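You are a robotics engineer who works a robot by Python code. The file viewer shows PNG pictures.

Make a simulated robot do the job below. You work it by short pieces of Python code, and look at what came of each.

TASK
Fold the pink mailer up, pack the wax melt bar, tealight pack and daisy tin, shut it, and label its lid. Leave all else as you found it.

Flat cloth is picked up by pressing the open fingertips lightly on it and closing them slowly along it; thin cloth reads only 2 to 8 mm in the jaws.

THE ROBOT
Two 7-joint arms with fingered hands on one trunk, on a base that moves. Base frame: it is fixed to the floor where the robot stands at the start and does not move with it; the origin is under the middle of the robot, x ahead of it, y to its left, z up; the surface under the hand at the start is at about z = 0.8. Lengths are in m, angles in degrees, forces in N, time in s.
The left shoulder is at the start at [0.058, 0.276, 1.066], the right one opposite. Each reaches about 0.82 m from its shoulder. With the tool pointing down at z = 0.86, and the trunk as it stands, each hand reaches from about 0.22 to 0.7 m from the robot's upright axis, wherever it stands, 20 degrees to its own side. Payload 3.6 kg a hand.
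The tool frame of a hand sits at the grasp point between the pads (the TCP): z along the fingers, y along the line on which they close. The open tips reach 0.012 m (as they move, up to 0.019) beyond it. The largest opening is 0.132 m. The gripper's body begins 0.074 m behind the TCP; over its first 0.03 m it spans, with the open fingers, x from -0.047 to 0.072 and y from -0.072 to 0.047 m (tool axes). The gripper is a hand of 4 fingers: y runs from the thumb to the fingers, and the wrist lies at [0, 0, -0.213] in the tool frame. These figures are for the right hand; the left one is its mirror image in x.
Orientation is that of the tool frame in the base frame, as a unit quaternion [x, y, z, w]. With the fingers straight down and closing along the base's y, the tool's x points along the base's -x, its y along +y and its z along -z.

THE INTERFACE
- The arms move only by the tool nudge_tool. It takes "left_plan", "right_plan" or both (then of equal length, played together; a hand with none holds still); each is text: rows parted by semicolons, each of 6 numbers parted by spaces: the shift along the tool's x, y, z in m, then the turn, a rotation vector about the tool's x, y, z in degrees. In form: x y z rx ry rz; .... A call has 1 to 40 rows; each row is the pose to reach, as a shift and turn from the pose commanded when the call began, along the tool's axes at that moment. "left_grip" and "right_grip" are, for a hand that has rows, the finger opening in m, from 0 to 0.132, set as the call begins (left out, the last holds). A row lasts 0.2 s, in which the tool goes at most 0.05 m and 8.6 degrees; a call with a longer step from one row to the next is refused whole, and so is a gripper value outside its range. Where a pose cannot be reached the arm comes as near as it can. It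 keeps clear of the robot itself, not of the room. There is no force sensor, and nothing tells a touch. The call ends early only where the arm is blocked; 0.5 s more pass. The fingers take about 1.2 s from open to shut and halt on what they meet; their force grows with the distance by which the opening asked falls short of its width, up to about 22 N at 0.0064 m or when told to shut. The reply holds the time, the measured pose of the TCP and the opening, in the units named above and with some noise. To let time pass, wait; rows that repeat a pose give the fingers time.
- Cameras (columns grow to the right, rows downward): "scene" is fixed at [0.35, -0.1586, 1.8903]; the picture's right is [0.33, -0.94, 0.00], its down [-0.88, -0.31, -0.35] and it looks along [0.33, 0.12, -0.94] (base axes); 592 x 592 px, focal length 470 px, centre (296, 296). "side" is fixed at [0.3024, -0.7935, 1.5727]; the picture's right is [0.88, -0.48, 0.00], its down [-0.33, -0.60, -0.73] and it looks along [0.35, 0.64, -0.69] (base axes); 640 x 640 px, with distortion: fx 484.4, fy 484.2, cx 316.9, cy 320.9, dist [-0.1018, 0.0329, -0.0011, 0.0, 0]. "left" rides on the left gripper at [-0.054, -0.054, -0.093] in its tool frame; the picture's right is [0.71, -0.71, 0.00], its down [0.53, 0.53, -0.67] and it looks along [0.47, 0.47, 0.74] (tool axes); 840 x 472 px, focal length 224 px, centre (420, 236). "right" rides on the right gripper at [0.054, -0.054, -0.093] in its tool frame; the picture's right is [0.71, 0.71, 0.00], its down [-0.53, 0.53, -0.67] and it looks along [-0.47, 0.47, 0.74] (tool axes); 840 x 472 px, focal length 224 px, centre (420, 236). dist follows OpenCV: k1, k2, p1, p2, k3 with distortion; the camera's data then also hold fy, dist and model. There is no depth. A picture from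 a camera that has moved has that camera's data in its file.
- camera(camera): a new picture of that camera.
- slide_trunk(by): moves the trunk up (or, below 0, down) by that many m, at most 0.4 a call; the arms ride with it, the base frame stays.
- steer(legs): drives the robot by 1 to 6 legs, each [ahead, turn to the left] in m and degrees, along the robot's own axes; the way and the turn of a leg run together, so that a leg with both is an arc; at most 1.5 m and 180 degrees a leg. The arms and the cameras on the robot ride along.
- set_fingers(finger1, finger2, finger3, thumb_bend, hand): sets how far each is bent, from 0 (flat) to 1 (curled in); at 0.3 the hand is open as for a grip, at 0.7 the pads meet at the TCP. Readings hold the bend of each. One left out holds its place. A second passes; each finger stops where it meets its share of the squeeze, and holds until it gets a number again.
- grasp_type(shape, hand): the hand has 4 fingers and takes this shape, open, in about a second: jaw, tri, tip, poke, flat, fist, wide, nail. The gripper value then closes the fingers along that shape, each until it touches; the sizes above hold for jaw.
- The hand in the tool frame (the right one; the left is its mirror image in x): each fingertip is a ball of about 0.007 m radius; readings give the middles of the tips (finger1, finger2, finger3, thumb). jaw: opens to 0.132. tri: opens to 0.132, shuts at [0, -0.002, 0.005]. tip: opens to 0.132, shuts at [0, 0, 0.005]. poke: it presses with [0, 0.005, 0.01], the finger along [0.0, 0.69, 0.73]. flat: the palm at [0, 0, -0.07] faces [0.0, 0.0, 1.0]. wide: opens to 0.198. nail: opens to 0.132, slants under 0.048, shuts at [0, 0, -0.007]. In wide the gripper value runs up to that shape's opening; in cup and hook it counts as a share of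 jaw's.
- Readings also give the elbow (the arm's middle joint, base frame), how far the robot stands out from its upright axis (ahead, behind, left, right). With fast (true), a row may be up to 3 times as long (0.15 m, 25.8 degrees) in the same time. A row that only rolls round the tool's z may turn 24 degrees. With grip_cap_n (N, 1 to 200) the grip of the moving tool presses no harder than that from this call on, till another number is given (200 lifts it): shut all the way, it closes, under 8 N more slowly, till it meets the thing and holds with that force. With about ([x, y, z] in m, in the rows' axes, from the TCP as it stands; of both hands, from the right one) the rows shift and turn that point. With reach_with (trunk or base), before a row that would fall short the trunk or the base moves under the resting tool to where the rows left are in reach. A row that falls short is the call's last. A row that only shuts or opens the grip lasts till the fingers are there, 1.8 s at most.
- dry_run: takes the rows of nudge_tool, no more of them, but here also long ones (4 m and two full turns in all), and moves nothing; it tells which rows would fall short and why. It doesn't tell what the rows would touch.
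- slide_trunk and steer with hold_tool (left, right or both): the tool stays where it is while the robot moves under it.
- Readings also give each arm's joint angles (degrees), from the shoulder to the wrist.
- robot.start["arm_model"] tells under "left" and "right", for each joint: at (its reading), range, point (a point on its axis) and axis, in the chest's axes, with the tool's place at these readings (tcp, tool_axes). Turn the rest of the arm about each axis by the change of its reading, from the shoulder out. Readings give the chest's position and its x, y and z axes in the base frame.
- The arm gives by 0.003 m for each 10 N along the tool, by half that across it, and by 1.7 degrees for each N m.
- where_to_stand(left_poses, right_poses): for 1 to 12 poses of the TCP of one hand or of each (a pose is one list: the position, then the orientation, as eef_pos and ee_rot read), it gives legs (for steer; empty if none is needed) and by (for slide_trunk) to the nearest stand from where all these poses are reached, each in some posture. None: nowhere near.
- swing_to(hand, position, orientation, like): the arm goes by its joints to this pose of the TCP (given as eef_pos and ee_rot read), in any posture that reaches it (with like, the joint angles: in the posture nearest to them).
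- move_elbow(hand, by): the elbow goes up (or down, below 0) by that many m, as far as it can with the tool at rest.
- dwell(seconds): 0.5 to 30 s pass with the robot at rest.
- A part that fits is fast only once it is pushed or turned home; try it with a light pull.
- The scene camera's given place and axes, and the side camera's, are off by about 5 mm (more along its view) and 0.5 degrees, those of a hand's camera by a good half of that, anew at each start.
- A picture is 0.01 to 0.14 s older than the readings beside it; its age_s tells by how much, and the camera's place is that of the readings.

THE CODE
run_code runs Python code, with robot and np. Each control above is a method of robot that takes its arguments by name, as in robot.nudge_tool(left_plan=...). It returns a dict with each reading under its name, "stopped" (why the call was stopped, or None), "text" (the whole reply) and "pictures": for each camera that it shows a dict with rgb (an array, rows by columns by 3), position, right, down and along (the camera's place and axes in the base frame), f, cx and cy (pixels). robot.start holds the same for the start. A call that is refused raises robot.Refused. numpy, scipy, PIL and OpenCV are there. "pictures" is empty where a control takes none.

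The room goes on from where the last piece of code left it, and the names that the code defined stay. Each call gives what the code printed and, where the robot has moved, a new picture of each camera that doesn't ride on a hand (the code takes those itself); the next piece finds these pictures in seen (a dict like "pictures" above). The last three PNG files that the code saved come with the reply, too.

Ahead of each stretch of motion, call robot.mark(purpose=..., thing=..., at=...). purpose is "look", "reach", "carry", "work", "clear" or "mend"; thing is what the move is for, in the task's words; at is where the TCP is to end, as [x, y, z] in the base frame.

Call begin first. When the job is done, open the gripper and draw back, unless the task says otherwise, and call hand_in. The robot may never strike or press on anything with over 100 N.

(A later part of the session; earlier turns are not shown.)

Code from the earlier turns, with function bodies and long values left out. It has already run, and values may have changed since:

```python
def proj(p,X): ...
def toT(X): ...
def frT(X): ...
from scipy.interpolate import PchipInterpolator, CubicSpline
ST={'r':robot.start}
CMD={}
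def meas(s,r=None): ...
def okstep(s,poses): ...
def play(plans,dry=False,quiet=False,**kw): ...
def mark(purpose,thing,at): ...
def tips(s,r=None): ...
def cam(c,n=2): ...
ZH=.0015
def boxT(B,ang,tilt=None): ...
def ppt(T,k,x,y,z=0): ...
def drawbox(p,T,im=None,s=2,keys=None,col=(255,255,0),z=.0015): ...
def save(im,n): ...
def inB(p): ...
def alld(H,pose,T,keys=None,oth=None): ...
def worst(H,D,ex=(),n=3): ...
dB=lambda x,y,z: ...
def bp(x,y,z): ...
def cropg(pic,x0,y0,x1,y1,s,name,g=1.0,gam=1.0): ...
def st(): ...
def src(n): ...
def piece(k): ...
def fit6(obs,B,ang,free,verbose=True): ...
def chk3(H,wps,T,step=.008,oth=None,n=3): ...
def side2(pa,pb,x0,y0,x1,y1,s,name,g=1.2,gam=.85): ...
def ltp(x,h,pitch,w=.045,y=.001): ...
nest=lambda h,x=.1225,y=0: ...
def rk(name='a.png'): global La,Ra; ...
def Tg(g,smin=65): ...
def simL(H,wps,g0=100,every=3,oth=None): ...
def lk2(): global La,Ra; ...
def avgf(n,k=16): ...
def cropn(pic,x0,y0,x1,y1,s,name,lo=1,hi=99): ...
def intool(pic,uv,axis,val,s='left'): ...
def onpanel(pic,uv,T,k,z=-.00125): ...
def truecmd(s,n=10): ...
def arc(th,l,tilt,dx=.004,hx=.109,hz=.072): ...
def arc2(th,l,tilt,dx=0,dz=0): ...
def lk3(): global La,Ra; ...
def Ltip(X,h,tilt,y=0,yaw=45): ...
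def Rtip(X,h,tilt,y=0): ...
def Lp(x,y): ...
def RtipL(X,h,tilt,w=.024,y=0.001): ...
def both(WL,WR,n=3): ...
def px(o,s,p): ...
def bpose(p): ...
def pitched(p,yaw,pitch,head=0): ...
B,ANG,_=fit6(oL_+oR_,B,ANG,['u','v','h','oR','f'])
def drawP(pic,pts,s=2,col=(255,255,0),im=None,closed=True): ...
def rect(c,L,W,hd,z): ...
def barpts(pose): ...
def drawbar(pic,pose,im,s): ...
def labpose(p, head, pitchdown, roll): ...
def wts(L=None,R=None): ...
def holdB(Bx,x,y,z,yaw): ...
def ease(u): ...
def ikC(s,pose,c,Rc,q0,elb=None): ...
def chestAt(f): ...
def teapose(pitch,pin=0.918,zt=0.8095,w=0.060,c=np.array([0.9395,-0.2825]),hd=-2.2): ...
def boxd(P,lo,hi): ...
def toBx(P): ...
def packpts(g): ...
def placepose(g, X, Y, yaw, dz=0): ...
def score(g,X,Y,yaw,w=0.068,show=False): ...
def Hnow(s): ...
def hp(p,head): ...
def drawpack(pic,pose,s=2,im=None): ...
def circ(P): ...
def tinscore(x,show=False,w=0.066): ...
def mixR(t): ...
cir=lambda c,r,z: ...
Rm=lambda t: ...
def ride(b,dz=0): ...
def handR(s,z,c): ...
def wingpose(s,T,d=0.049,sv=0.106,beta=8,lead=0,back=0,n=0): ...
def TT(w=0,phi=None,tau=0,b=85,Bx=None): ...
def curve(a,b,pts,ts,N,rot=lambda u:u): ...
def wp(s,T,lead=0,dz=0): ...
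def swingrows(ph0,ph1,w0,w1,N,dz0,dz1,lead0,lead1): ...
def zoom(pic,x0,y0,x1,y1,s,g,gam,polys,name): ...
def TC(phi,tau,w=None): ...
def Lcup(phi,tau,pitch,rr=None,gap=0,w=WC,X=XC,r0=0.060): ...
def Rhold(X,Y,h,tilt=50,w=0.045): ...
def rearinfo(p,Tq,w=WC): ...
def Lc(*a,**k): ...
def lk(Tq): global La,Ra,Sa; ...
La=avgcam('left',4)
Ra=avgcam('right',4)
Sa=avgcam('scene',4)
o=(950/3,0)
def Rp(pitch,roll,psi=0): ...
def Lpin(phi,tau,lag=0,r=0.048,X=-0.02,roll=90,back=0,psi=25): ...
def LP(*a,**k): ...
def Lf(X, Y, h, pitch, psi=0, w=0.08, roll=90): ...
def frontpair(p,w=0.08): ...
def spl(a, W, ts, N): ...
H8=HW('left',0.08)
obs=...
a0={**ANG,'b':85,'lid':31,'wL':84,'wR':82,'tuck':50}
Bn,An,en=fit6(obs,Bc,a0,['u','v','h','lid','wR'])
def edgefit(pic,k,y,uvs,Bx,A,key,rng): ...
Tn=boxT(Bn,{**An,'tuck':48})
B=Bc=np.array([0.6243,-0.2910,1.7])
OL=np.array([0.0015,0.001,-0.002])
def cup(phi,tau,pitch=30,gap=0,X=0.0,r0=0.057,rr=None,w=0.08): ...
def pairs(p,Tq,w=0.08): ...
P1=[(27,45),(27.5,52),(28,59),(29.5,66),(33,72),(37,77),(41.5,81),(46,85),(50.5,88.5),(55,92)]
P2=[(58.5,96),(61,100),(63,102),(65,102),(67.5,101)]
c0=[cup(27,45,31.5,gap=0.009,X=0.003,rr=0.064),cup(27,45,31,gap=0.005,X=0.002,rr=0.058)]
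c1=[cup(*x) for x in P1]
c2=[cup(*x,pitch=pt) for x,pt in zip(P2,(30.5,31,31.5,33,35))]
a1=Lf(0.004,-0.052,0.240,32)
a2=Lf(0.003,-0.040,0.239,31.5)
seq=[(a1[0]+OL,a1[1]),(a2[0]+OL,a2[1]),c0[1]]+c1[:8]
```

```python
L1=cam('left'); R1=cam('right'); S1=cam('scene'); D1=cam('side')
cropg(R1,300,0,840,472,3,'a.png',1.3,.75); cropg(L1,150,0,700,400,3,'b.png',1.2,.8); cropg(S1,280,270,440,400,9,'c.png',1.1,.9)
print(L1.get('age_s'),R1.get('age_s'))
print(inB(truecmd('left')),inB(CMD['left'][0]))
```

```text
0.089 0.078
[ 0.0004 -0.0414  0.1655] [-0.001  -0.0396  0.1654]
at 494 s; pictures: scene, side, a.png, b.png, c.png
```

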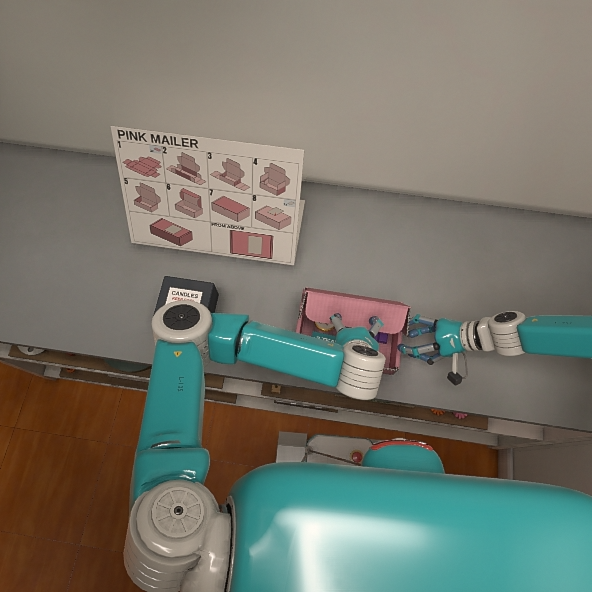

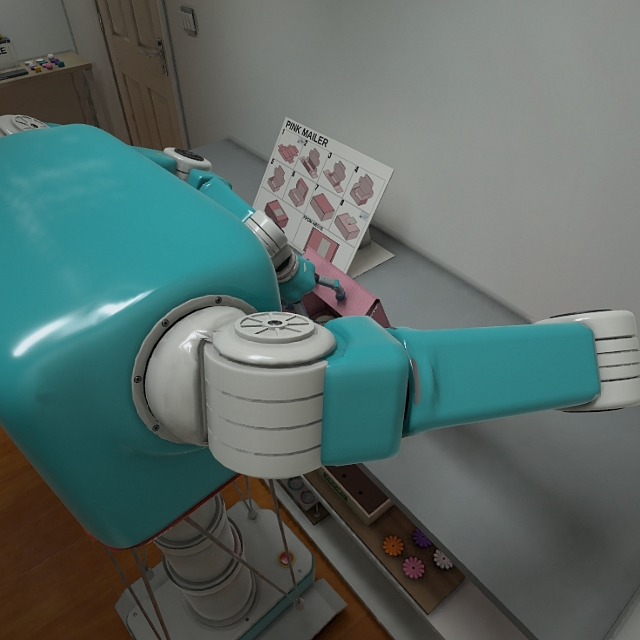

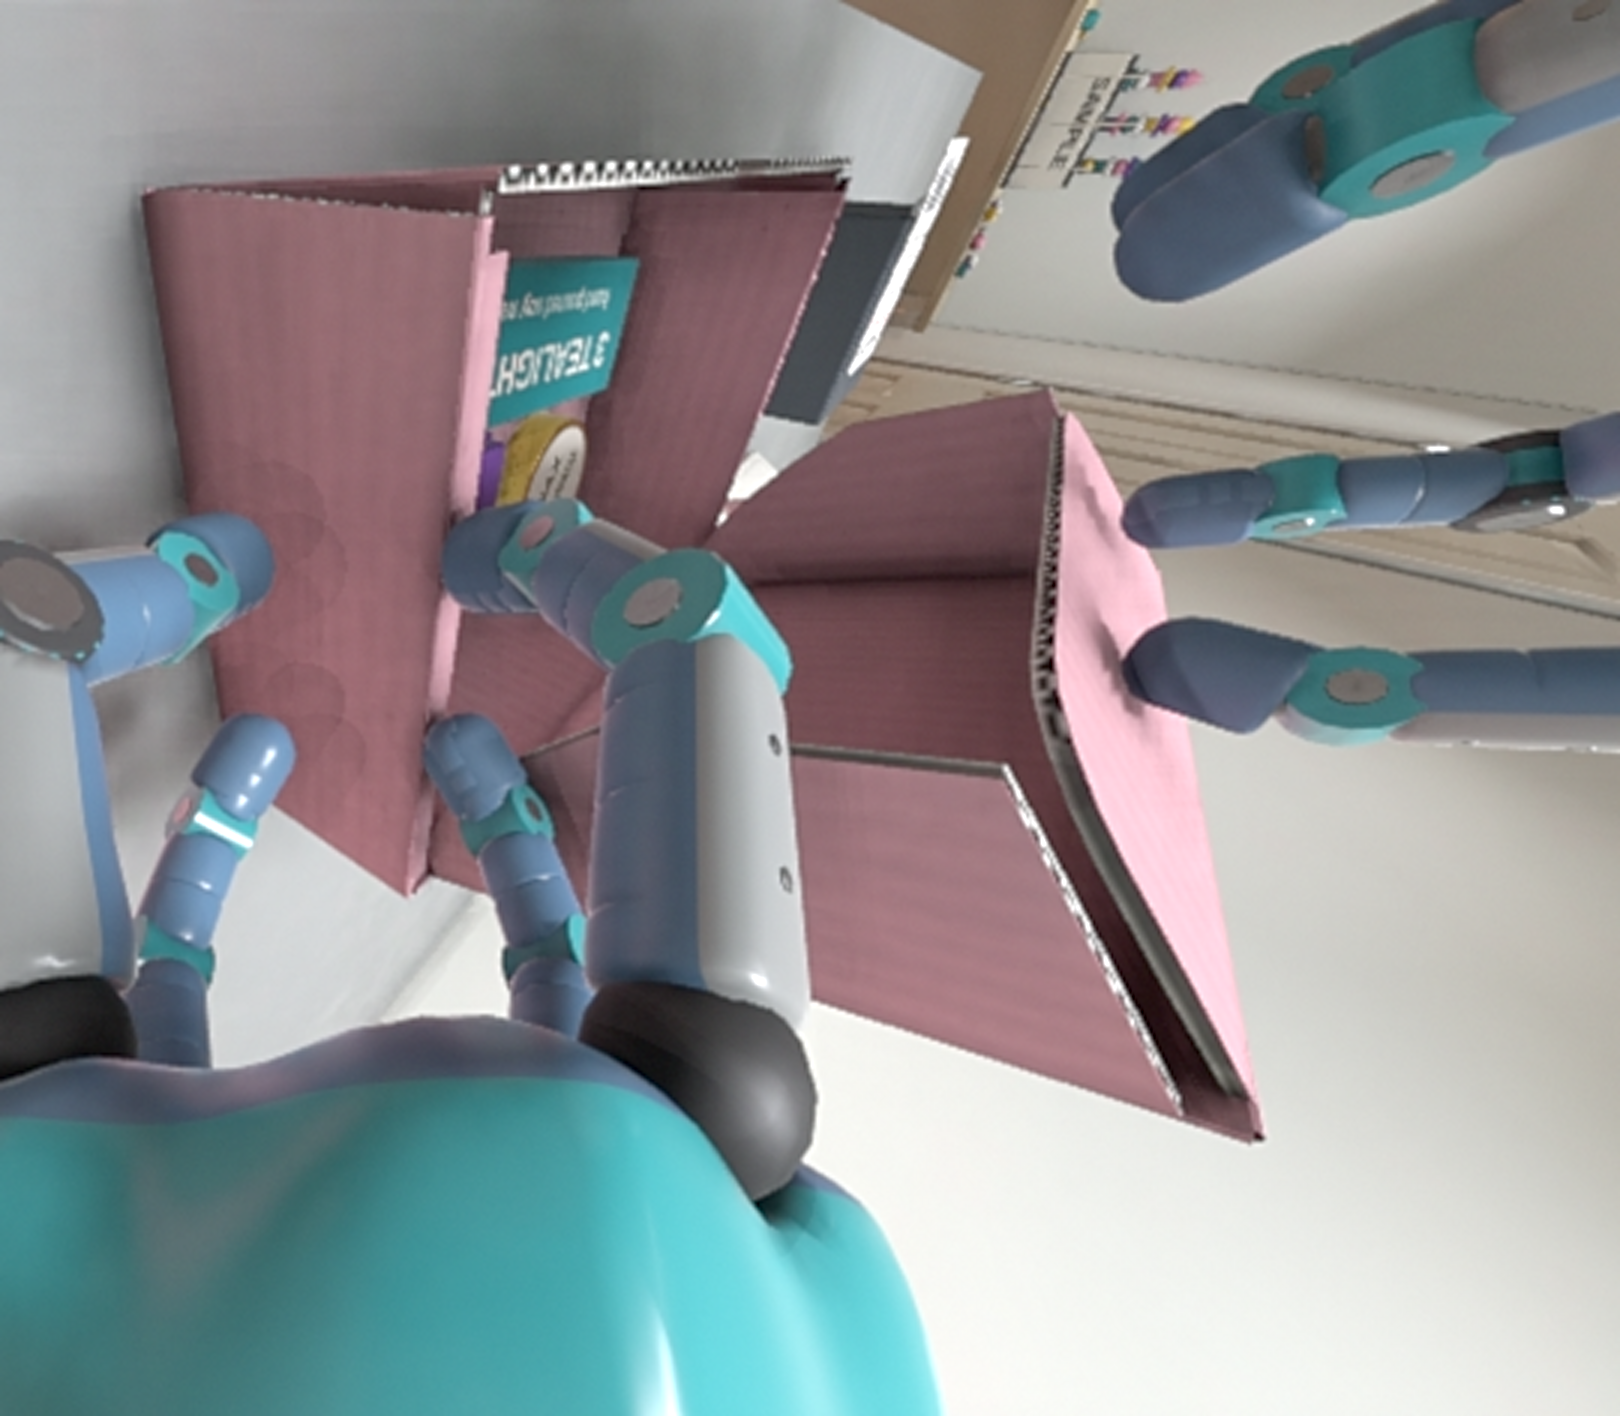

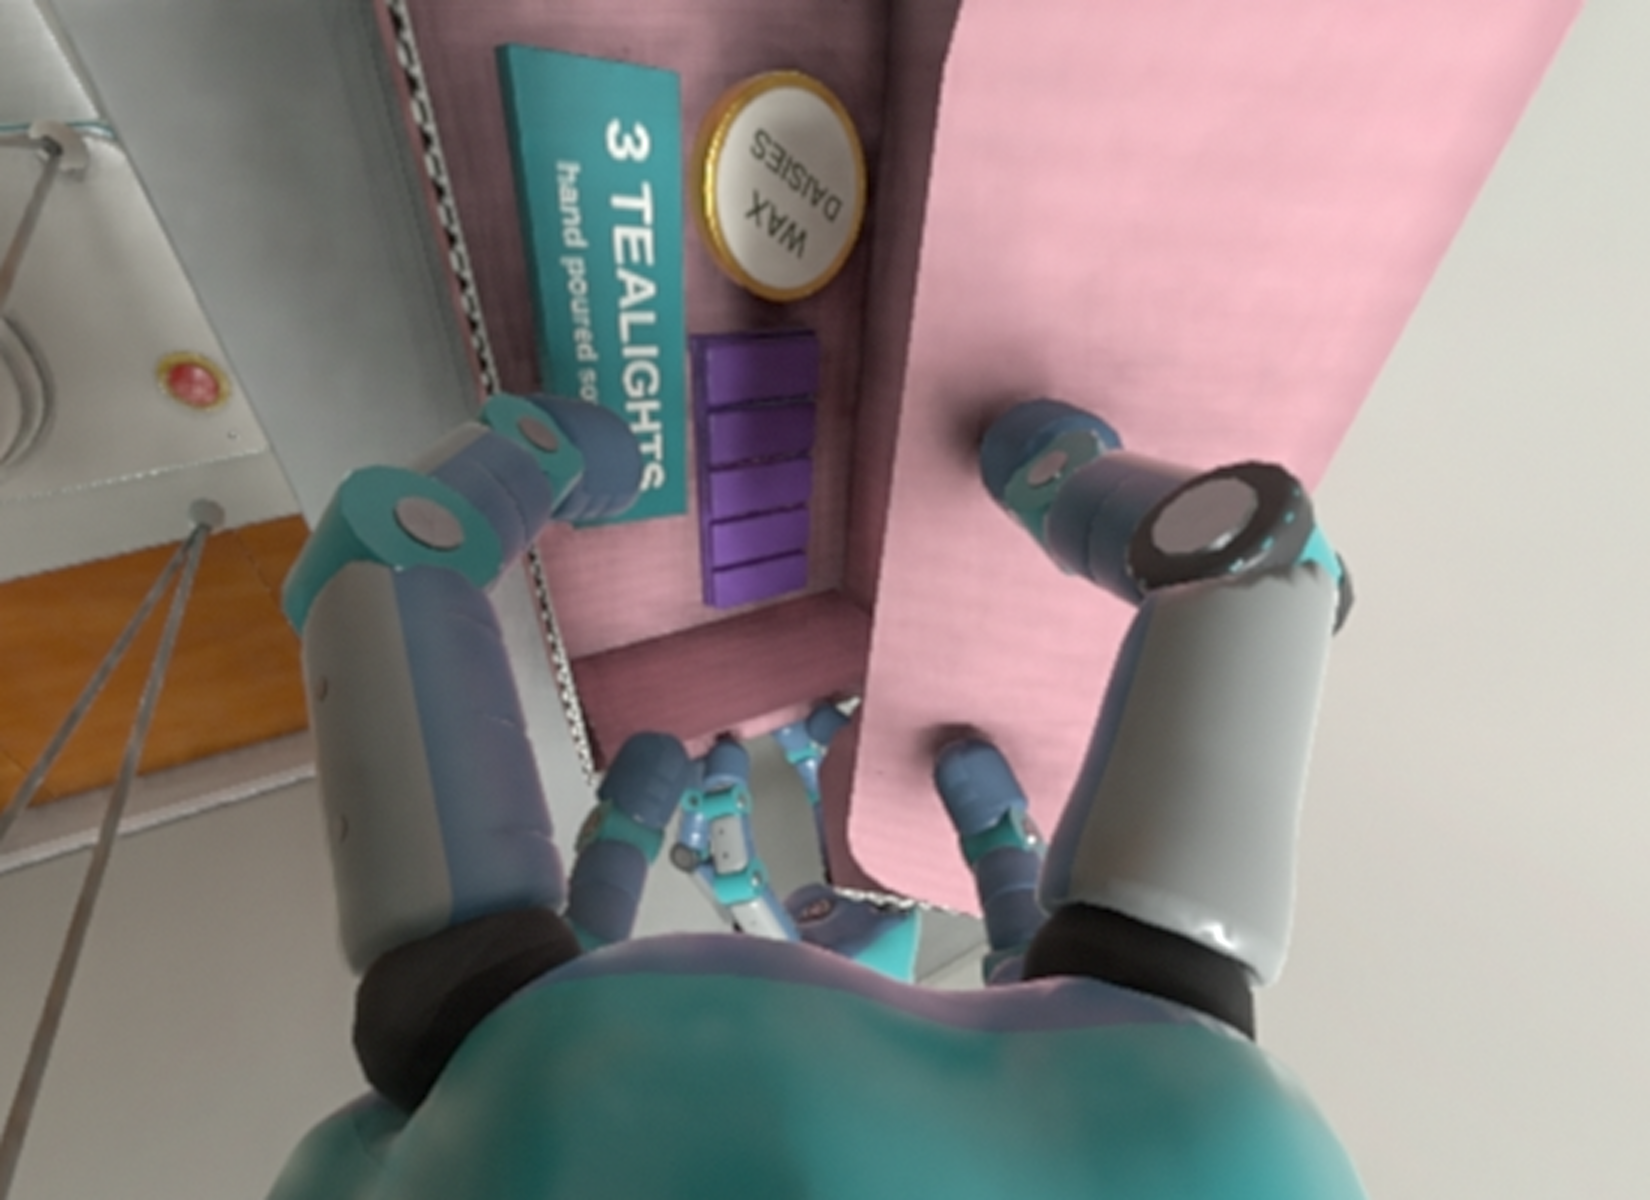

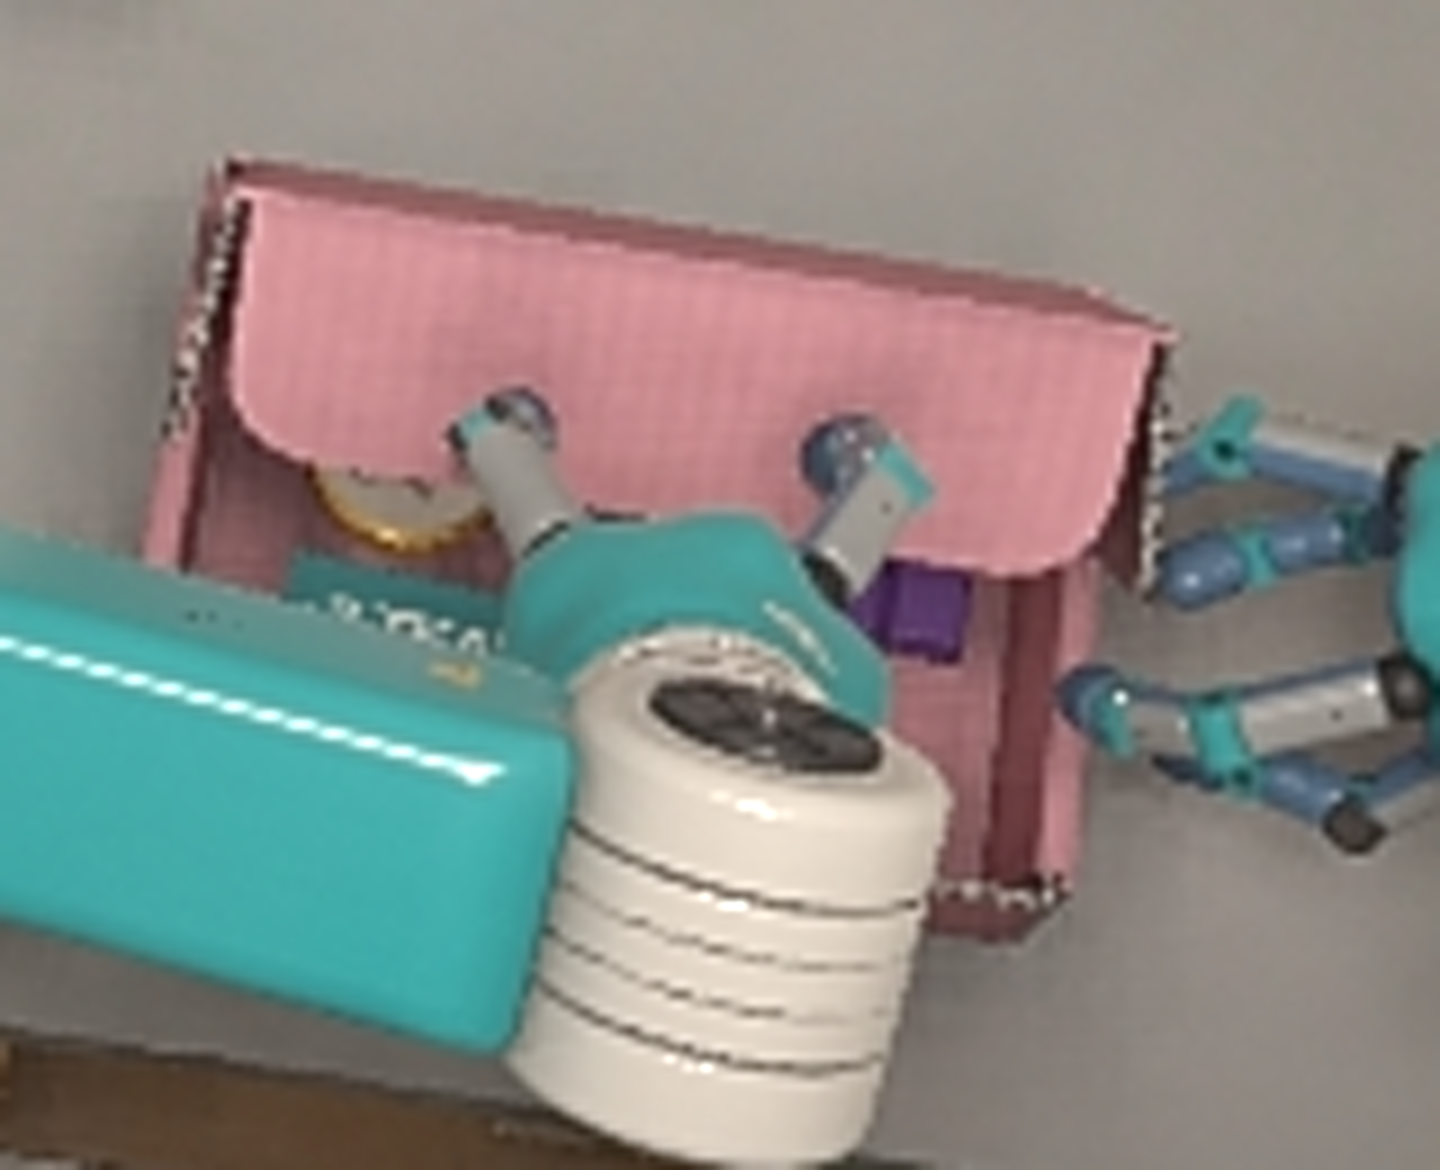

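```python
o1=(300,0)
obs=[(R1,'wR',(0.166488,0.260633),px(o1,3,(1005,767))),(R1,'wR',(0.104055,0.284417),px(o1,3,(1182,1112))),(R1,'lid',(0.104055,0.2898675),px(o1,3,(1256,1132))),(R1,'wL',(-0.166488,0.260633),px(o1,3,(1050,392))),
(R1,'oR',(0.186308,0.0739286),px(o1,3,(410,892))),(R1,'oR',(0.186308,-0.0739286),px(o1,3,(478,214))),(R1,'base',(0.114956,-0.0739286),px(o1,3,(149,192))),(R1,'f',(-0.1124785,-0.144686),px(o1,3,(850,160))),
(S1,'f',(0.1124785,-0.144686),px((280,270),9,(1066,890))),(S1,'lid',(0.104055,0.2898675),px((280,270),9,(1170,333))),(S1,'lid',(-0.104055,0.2898675),px((280,270),9,(236,190))),(S1,'b',(-0.1124785,0.144686),px((280,270),9,(230,162)))]
a0={**ANG,'b':85,'lid':30,'wL':80,'wR':80,'tuck':90}
Bn,An,en=fit6(obs,Bc,a0,['u','v','h','lid','wR','wL'])
Bn2,An2,en2=fit6(obs,Bc,a0,['u','v','h','lid','wR','wL','b'])
for Bx,A in((Bn,An),(Bn2,An2)):
    print(edgefit(R1,'tuck',0.35676,[px(o1,3,(1058,430)),px(o1,3,(1042,650))],Bx,A,'tuck',range(60,130)),edgefit(L1,'tuck',0.35676,[px((150,0),3,p) for p in((935,130),(900,450),(855,790))],Bx,A,'tuck',range(60,130)))
Tn=boxT(Bn,{**An,'tuck':98})
save(drawbox(L1,Tn,keys=['lid','tuck','wL','wR','f']),'a.png'); save(drawbox(R1,Tn,s=3,keys=['lid','tuck','wR','wL','f','oR'])[0:1200,950:2520],'b.png')
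for t in tips('left'): print((np.linalg.inv(Tn['tuck'])@np.r_[t,1])[:3]-[0,.2898675,0])
```

```text
{'u': 628.9, 'v': -290.7, 'h': -0.5, 'lid': 29.1, 'wR': 83.0, 'wL': 96.3} res [-1.3 -0.1 -0.   0.4 -0.8  0.8 -0.9  0.1 -1.4 -0.4 -0.4  0.8 -1.3  0.  -0.4 -1.3 -3.8  3.3  0.5  0.  -0.5  0.3 -1.1 -1.5]
{'u': 630.1, 'v': -290.6, 'h': -0.6, 'lid': 26.3, 'wR': 82.3, 'wL': 95.8, 'b': 87.3} res [-0.2 -0.   0.6  0.2 -0.2  0.7  0.  -0.  -1.5  0.1 -0.3  1.6 -1.1  0.8 -0.4 -0.1 -4.   2.4  0.6  0.3 -0.5  0.1 -1.2 -0.3]
[(np.float64(0.43), 112), (np.float64(2.23), 113), (np.float64(3.2), 111)] [(np.float64(0.53), 125), (np.float64(0.57), 84), (np.float64(0.71), 83)]
[(np.float64(1.31), 114), (np.float64(1.37), 113), (np.float64(3.89), 115)] [(np.float64(0.57), 125), (np.float64(0.6), 85), (np.float64(0.69), 124)]
[-0.0284  0.1048 -0.0102]
[ 0.0341  0.1019 -0.0092]
[ 0.0365  0.034  -0.0099]
[-0.0362  0.0365 -0.0101]
at 494 s; pictures: a.png, b.png
```

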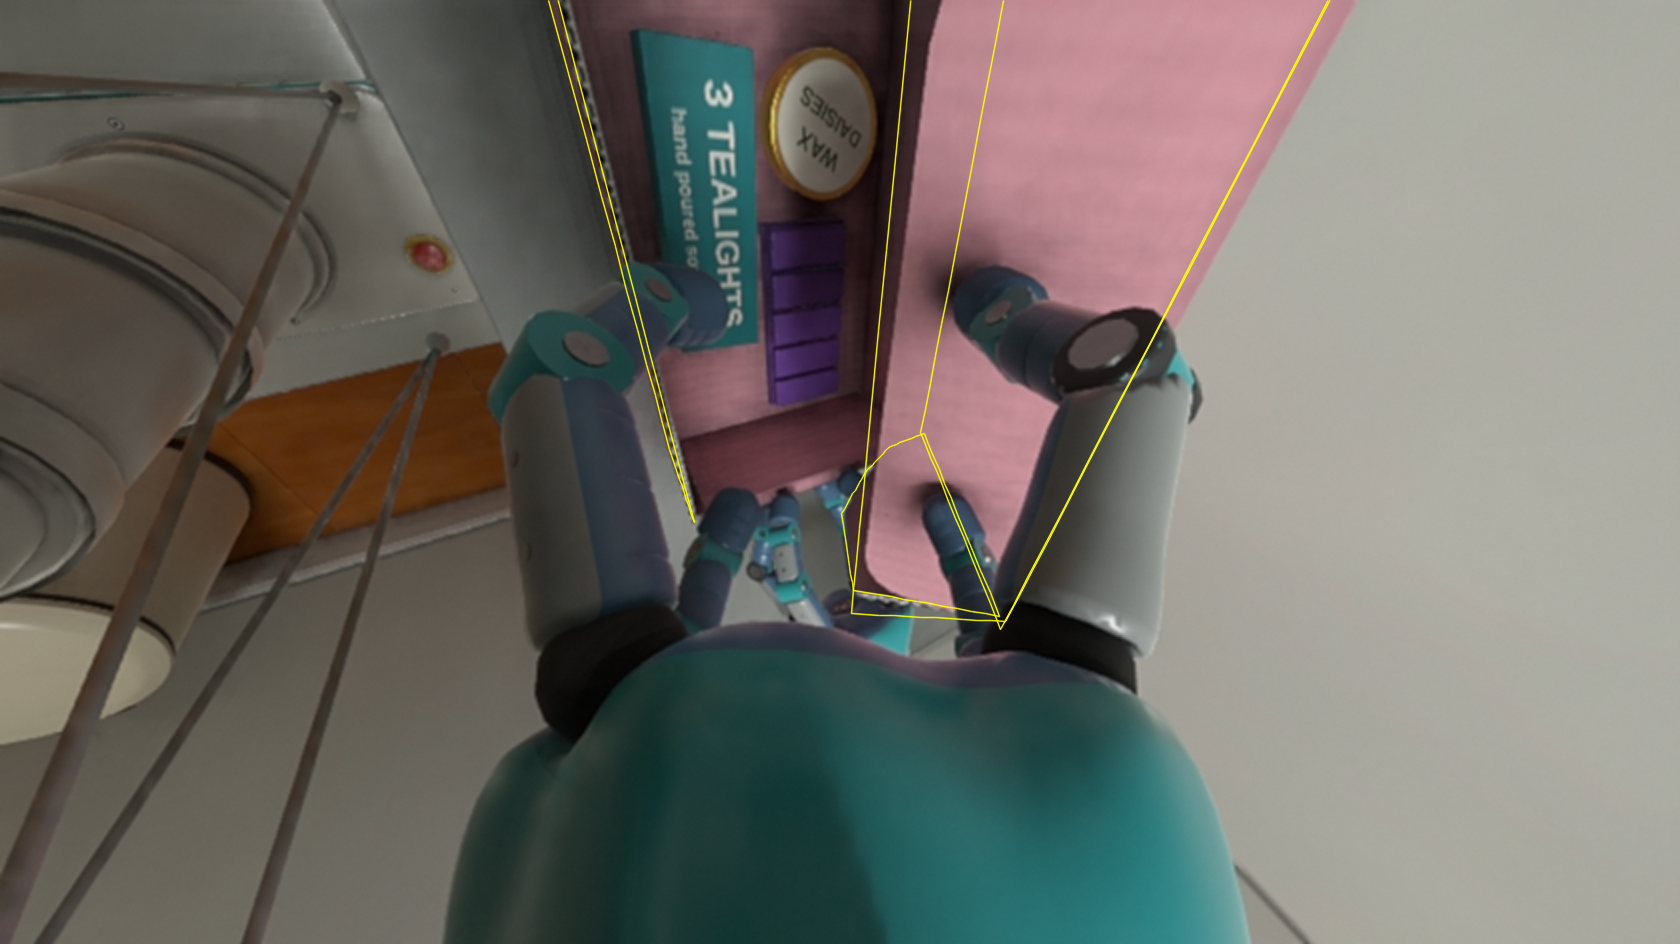

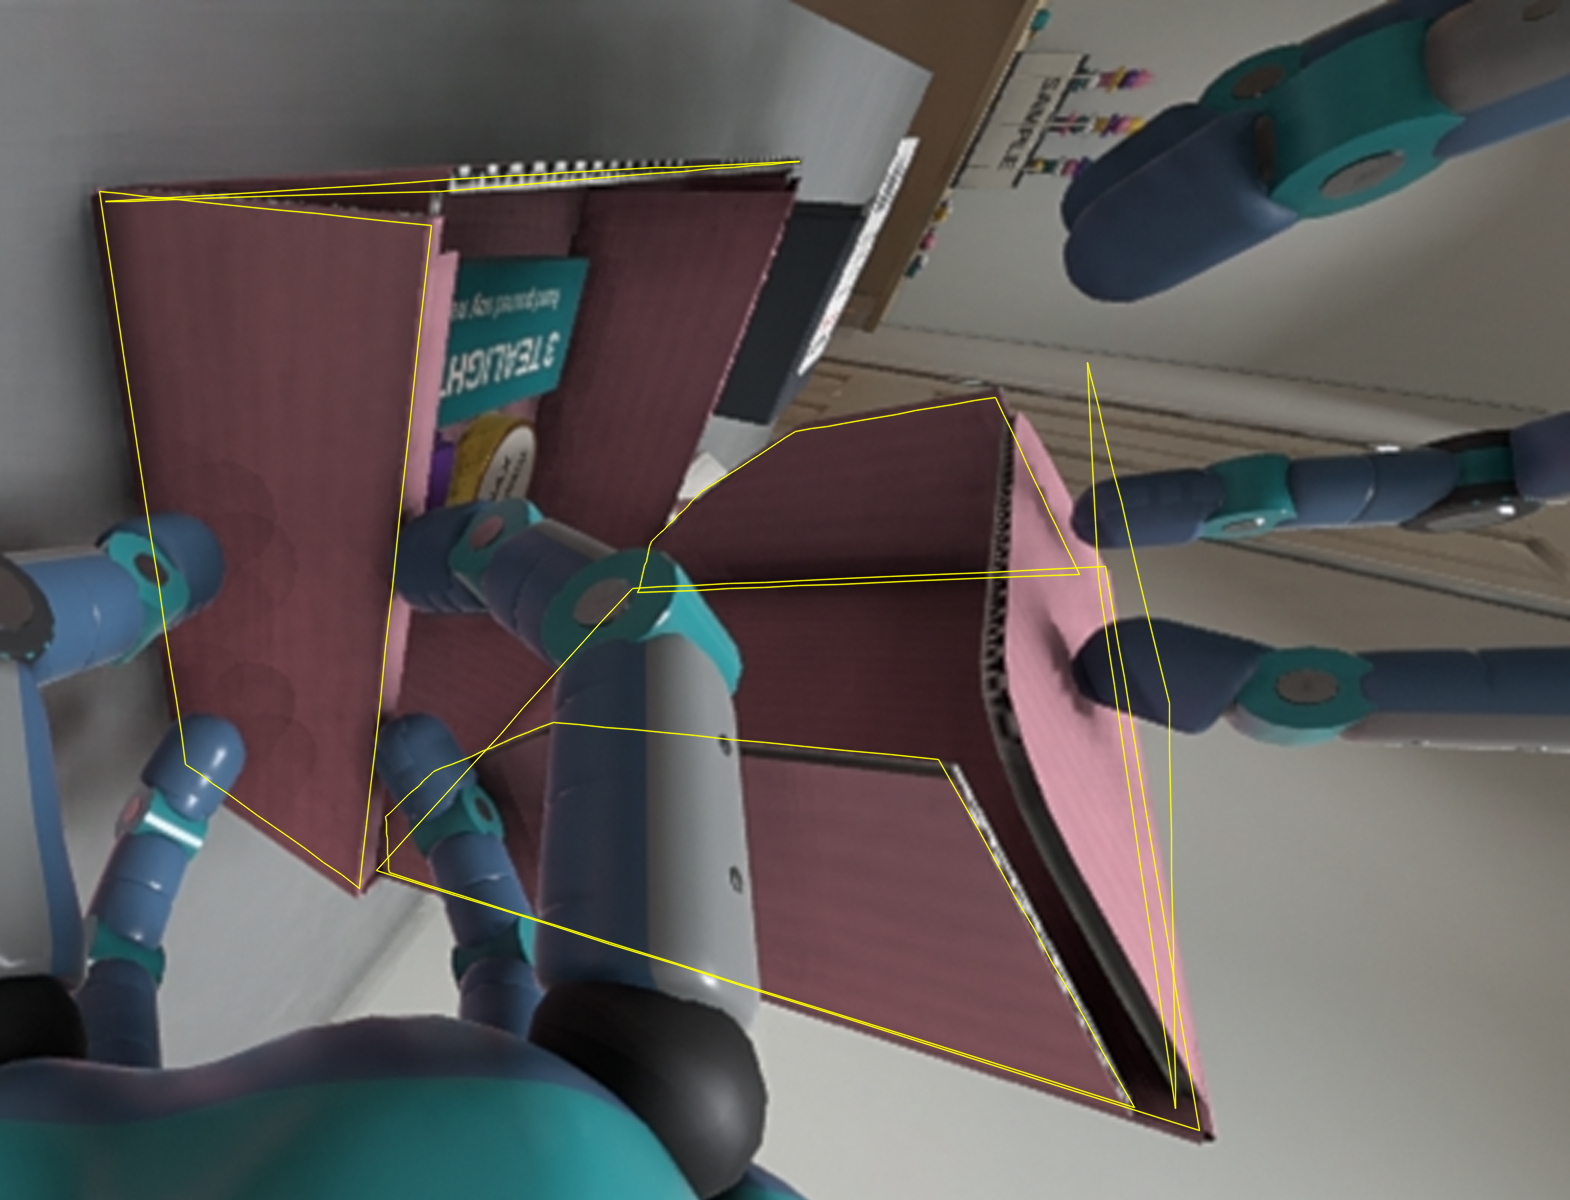

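```python
B=Bc=np.array([0.6293,-0.2907,-0.5])
def Lr(X,Y,h,pitch,w=0.08):
    # pose with the middle of the rear fingertip pair at box (X,Y,h)
    R=Rp(pitch,90,0); f=dB(0,-np.cos(np.radians(pitch)),-np.sin(np.radians(pitch))); r=w/2+.007
    return (bp(X,Y,h)+f*r/np.sqrt(2)-R[:,2]*.005,R)
print(pairs(CMD['left'],TC(24,112)),pairs(meas('left'),TC(24,112))); print([inB(t).round(4) for t in tips('right')[:2]])
pc=CMD['left']; z=pc[1][:,2]; rear0=inB(pc[0]+.005*z+dB(0,np.cos(np.radians(30)),np.sin(np.radians(30)))*0.047/np.sqrt(2)); print(rear0)
W=[(*rear0,30),(0,-0.021,0.197,29),(0,-0.029,0.222,24),(0,-0.016,0.243,13),(0,0.016,0.246,2),(0,0.042,0.230,-5)]
ts=[0,.2,.42,.62,.82,1]; f=PchipInterpolator(ts,np.array(W,float)); N=15
up=[Lr(*f(ease(i/N))) for i in range(1,N+1)]; up=[(p[0]+OL*min(1,i/6),p[1]) for i,p in enumerate(up)]
print(okstep('left',up))
for p in up: print(pairs(p,TC(24,60)),[worst(H8,alld(H8,p,TC(24,t),keys=['tuck','lid']),n=1)[0] for t in(52,70)])
r=play({'left':up},dry=True)
```

```text
('front', array([-0.0708,  0.1444]), 'r 0.1071 gap 0.0160', 'rear', array([-0.0133,  0.1777]), 's 0.1345 gap -0.0506') ('front', array([-0.0744,  0.1579]), 'r 0.0999 gap 0.0279', 'rear', array([-0.0183,  0.1937]), 's 0.1512 gap -0.0487')
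[array([ 0.117 , -0.0276,  0.0813]), array([0.1161, 0.0136, 0.0817])]
[ 0.0008 -0.0133  0.1777]
True
('front', array([-0.0724,  0.1481]), 'r 0.0871 gap -0.0743', 'rear', array([-0.0148,  0.1813]), 's 0.1384 gap -0.0506') [(-7, 'f3m', 'tuck'), (-9, 'f3m', 'tuck')]
('front', array([-0.0743,  0.1528]), 'r 0.0894 gap -0.0698', 'rear', array([-0.0166,  0.1857]), 's 0.1432 gap -0.0504') [(-8, 'f3m', 'tuck'), (-9, 'thm', 'tuck')]
('front', array([-0.0766,  0.1588]), 'r 0.0923 gap -0.0641', 'rear', array([-0.0187,  0.1914]), 's 0.1493 gap -0.0500') [(-8, 'f3m', 'tuck'), (-7, 'f3d', 'tuck')]
('front', array([-0.0794,  0.1662]), 'r 0.0958 gap -0.0570', 'rear', array([-0.0211,  0.1982]), 's 0.1565 gap -0.0494') [(-8, 'f3m', 'tuck'), (-8, 'f3d', 'tuck')]
('front', array([-0.0834,  0.1758]), 'r 0.1008 gap -0.0479', 'rear', array([-0.0244,  0.2064]), 's 0.1653 gap -0.0491') [(-7, 'f3d', 'tuck'), (-4, 'f3tip', 'tuck')]
('front', array([-0.0872,  0.1869]), 'r 0.1058 gap -0.0372', 'rear', array([-0.0272,  0.2154]), 's 0.1746 gap -0.0480') [(-7, 'thtip', 'tuck'), (6, 'thtip', 'tuck')]
('front', array([-0.0882,  0.1992]), 'r 0.1081 gap -0.0251', 'rear', array([-0.0268,  0.2246]), 's 0.1829 gap -0.0439') [(-1, 'thtip', 'tuck'), (15, 'f3tip', 'tuck')]
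('front', array([-0.0849,  0.2149]), 'r 0.1065 gap -0.0092', 'rear', array([-0.0216,  0.2351]), 's 0.1904 gap -0.0349') [(11, 'thtip', 'tuck'), (25, 'f3tip', 'tuck')]
('front', array([-0.0789,  0.2264]), 'r 0.1017 gap 0.0029', 'rear', array([-0.0141,  0.2411]), 's 0.1928 gap -0.0256') [(18, 'f3tip', 'tuck'), (30, 'f3tip', 'tuck')]
('front', array([-0.0686,  0.2334]), 'r 0.0922 gap 0.0109', 'rear', array([-0.0029,  0.2429]), 's 0.1899 gap -0.0146') [(19, 'f1tip', 'tuck'), (31, 'f3tip', 'tuck')]
('front', array([-0.0556,  0.2392]), 'r 0.0799 gap 0.0181', 'rear', array([0.0107, 0.2438]), 's 0.1852 gap -0.0018') [(13, 'f1tip', 'tuck'), (31, 'f3tip', 'tuck')]
('front', array([-0.0448,  0.2426]), 'r 0.0694 gap 0.0226', 'rear', array([0.0217, 0.2435]), 's 0.1804 gap 0.0081') [(13, 'f1tip', 'tuck'), (30, 'f3tip', 'tuck')]
('front', array([-0.0358,  0.2413]), 'r 0.0603 gap 0.0222', 'rear', array([0.0307, 0.2392]), 's 0.1729 gap 0.0146') [(13, 'f2tip', 'tuck'), (27, 'f3tip', 'lid')]
('front', array([-0.0283,  0.2376]), 'r 0.0526 gap 0.0193', 'rear', array([0.038 , 0.2333]), 's 0.1645 gap 0.0188') [(12, 'f2tip', 'tuck'), (25, 'thtip', 'lid')]
('front', array([-0.0227,  0.2338]), 'r 0.0466 gap 0.0161', 'rear', array([0.0435, 0.228 ]), 's 0.1574 gap 0.0217') [(9, 'f2tip', 'tuck'), (24, 'f1tip', 'tuck')]
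dry: every row is in reach
left fingertips at the last pose, as now bent (base frame): [[0.644, -0.143, 1.034], [0.655, -0.207, 1.035], [0.722, -0.198, 1.029], [0.708, -0.131, 1.028]]
at 494 s; pictures: scene, side
```

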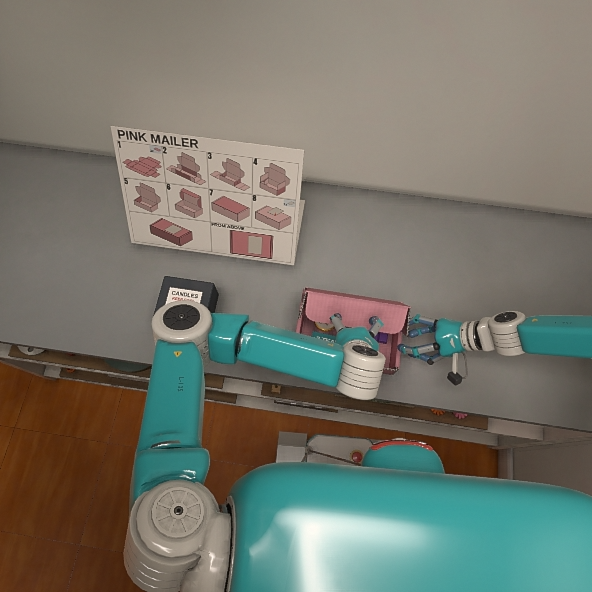

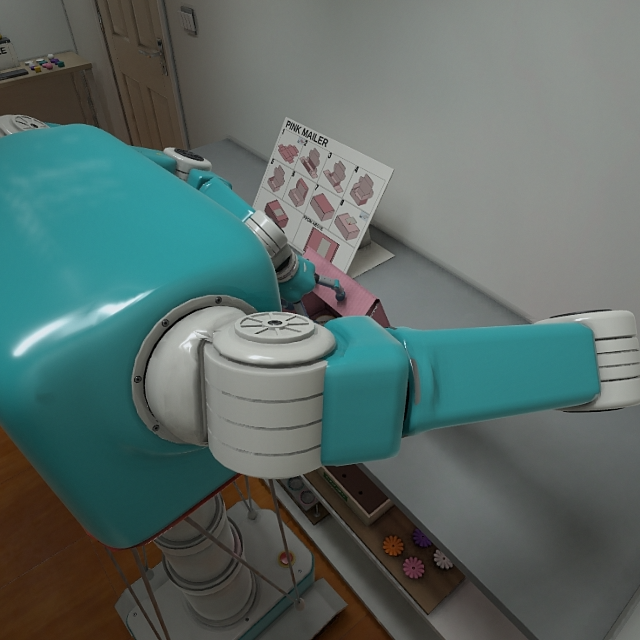

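```python
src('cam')
for k in range(3):
    rr_=robot.camera(camera='left'); print([k for k in rr_.keys() if k not in('pictures','text')]) if k==0 else None
    pic=rr_['pictures']['left']; print(inB(toT(np.array(pic['position']))),np.round(pic['along'],3))
print(rr_['text'])
p,R=meas('left'); print('from old reading',inB(p+R@np.array([-0.054,-0.054,-0.093]))); p,R=CMD['left']; print('commanded',inB(p+R@np.array([-0.054,-0.054,-0.093])))
print(ST['r']['text'])
```

```text
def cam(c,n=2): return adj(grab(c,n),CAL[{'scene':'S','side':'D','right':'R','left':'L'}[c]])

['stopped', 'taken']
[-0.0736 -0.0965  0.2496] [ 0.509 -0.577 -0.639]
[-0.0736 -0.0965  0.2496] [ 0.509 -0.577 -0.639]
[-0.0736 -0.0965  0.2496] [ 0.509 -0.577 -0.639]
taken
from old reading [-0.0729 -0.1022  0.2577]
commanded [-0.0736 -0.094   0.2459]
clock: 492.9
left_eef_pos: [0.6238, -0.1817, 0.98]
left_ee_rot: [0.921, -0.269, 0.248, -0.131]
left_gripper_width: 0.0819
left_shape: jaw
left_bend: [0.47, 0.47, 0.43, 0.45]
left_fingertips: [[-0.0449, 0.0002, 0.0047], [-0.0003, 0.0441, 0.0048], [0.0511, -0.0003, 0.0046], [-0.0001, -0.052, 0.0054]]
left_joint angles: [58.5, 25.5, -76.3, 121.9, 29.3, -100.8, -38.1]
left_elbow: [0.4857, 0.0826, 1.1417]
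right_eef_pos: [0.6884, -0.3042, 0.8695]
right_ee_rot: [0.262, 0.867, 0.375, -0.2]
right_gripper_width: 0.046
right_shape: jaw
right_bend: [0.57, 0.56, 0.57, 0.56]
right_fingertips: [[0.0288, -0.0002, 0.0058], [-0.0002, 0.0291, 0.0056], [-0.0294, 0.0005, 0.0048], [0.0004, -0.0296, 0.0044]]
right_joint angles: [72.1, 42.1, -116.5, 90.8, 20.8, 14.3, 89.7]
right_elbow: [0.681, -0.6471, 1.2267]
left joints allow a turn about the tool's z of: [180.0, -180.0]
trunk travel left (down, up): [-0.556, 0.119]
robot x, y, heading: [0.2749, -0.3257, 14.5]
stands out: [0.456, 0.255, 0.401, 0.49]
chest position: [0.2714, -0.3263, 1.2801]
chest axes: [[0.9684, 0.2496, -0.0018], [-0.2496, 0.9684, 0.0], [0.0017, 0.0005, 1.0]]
at 494 s; pictures: none, as the robot has not moved
```

```python
W=[(*rear0,30),(0,-0.025,0.194,29),(0,-0.033,0.220,24),(0,-0.019,0.241,13),(0,0.014,0.244,2),(0,0.040,0.228,-5)]
ts=[0,.18,.40,.62,.82,1]; f=PchipInterpolator(ts,np.array(W,float)); N=15
up=[Lr(*f(ease(i/N))) for i in range(1,N+1)]; up=[(p[0]+OL*min(1,max(0,i-4)/5),p[1]) for i,p in enumerate(up)]
assert okstep('left',up)
mark('mend','lid and tuck flap of the pink mailer',up[-1][0])
r=play({'left':up}); st(); print(pairs(meas('left'),TC(25,60))); lk(TC(25,60))
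```

```text
TEXT ["left joints allow a turn about the tool's z of: [100.0, -240.0]"]
left p [ 0.6383 -0.2901  1.0353] err mm [ 0.2 -0.3  1.4] rot err [ 0.1 -0.1 -0.1] w 0.0806 q [72.4, 24.3, -61.8, 87.8, 79.4, -99.2, -65.5] elbow [ 0.531 -0.032  1.221]
R [ 0.1356 -0.0063  0.0683] f1 [ 0.1189 -0.0274  0.0801]  L [-0.0007  0.009   0.2353] [array([-0.0341, -0.0229,  0.2318]), array([ 0.0317, -0.0232,  0.232 ]), array([0.0319, 0.0405, 0.2282])]
('front', array([-0.0245,  0.2331]), 'r 0.0457 gap 0.0174', 'rear', array([0.0417, 0.2275]), 's 0.1572 gap 0.0226')
at 498 s; pictures: scene, side, a.png, b.png, c.png
```

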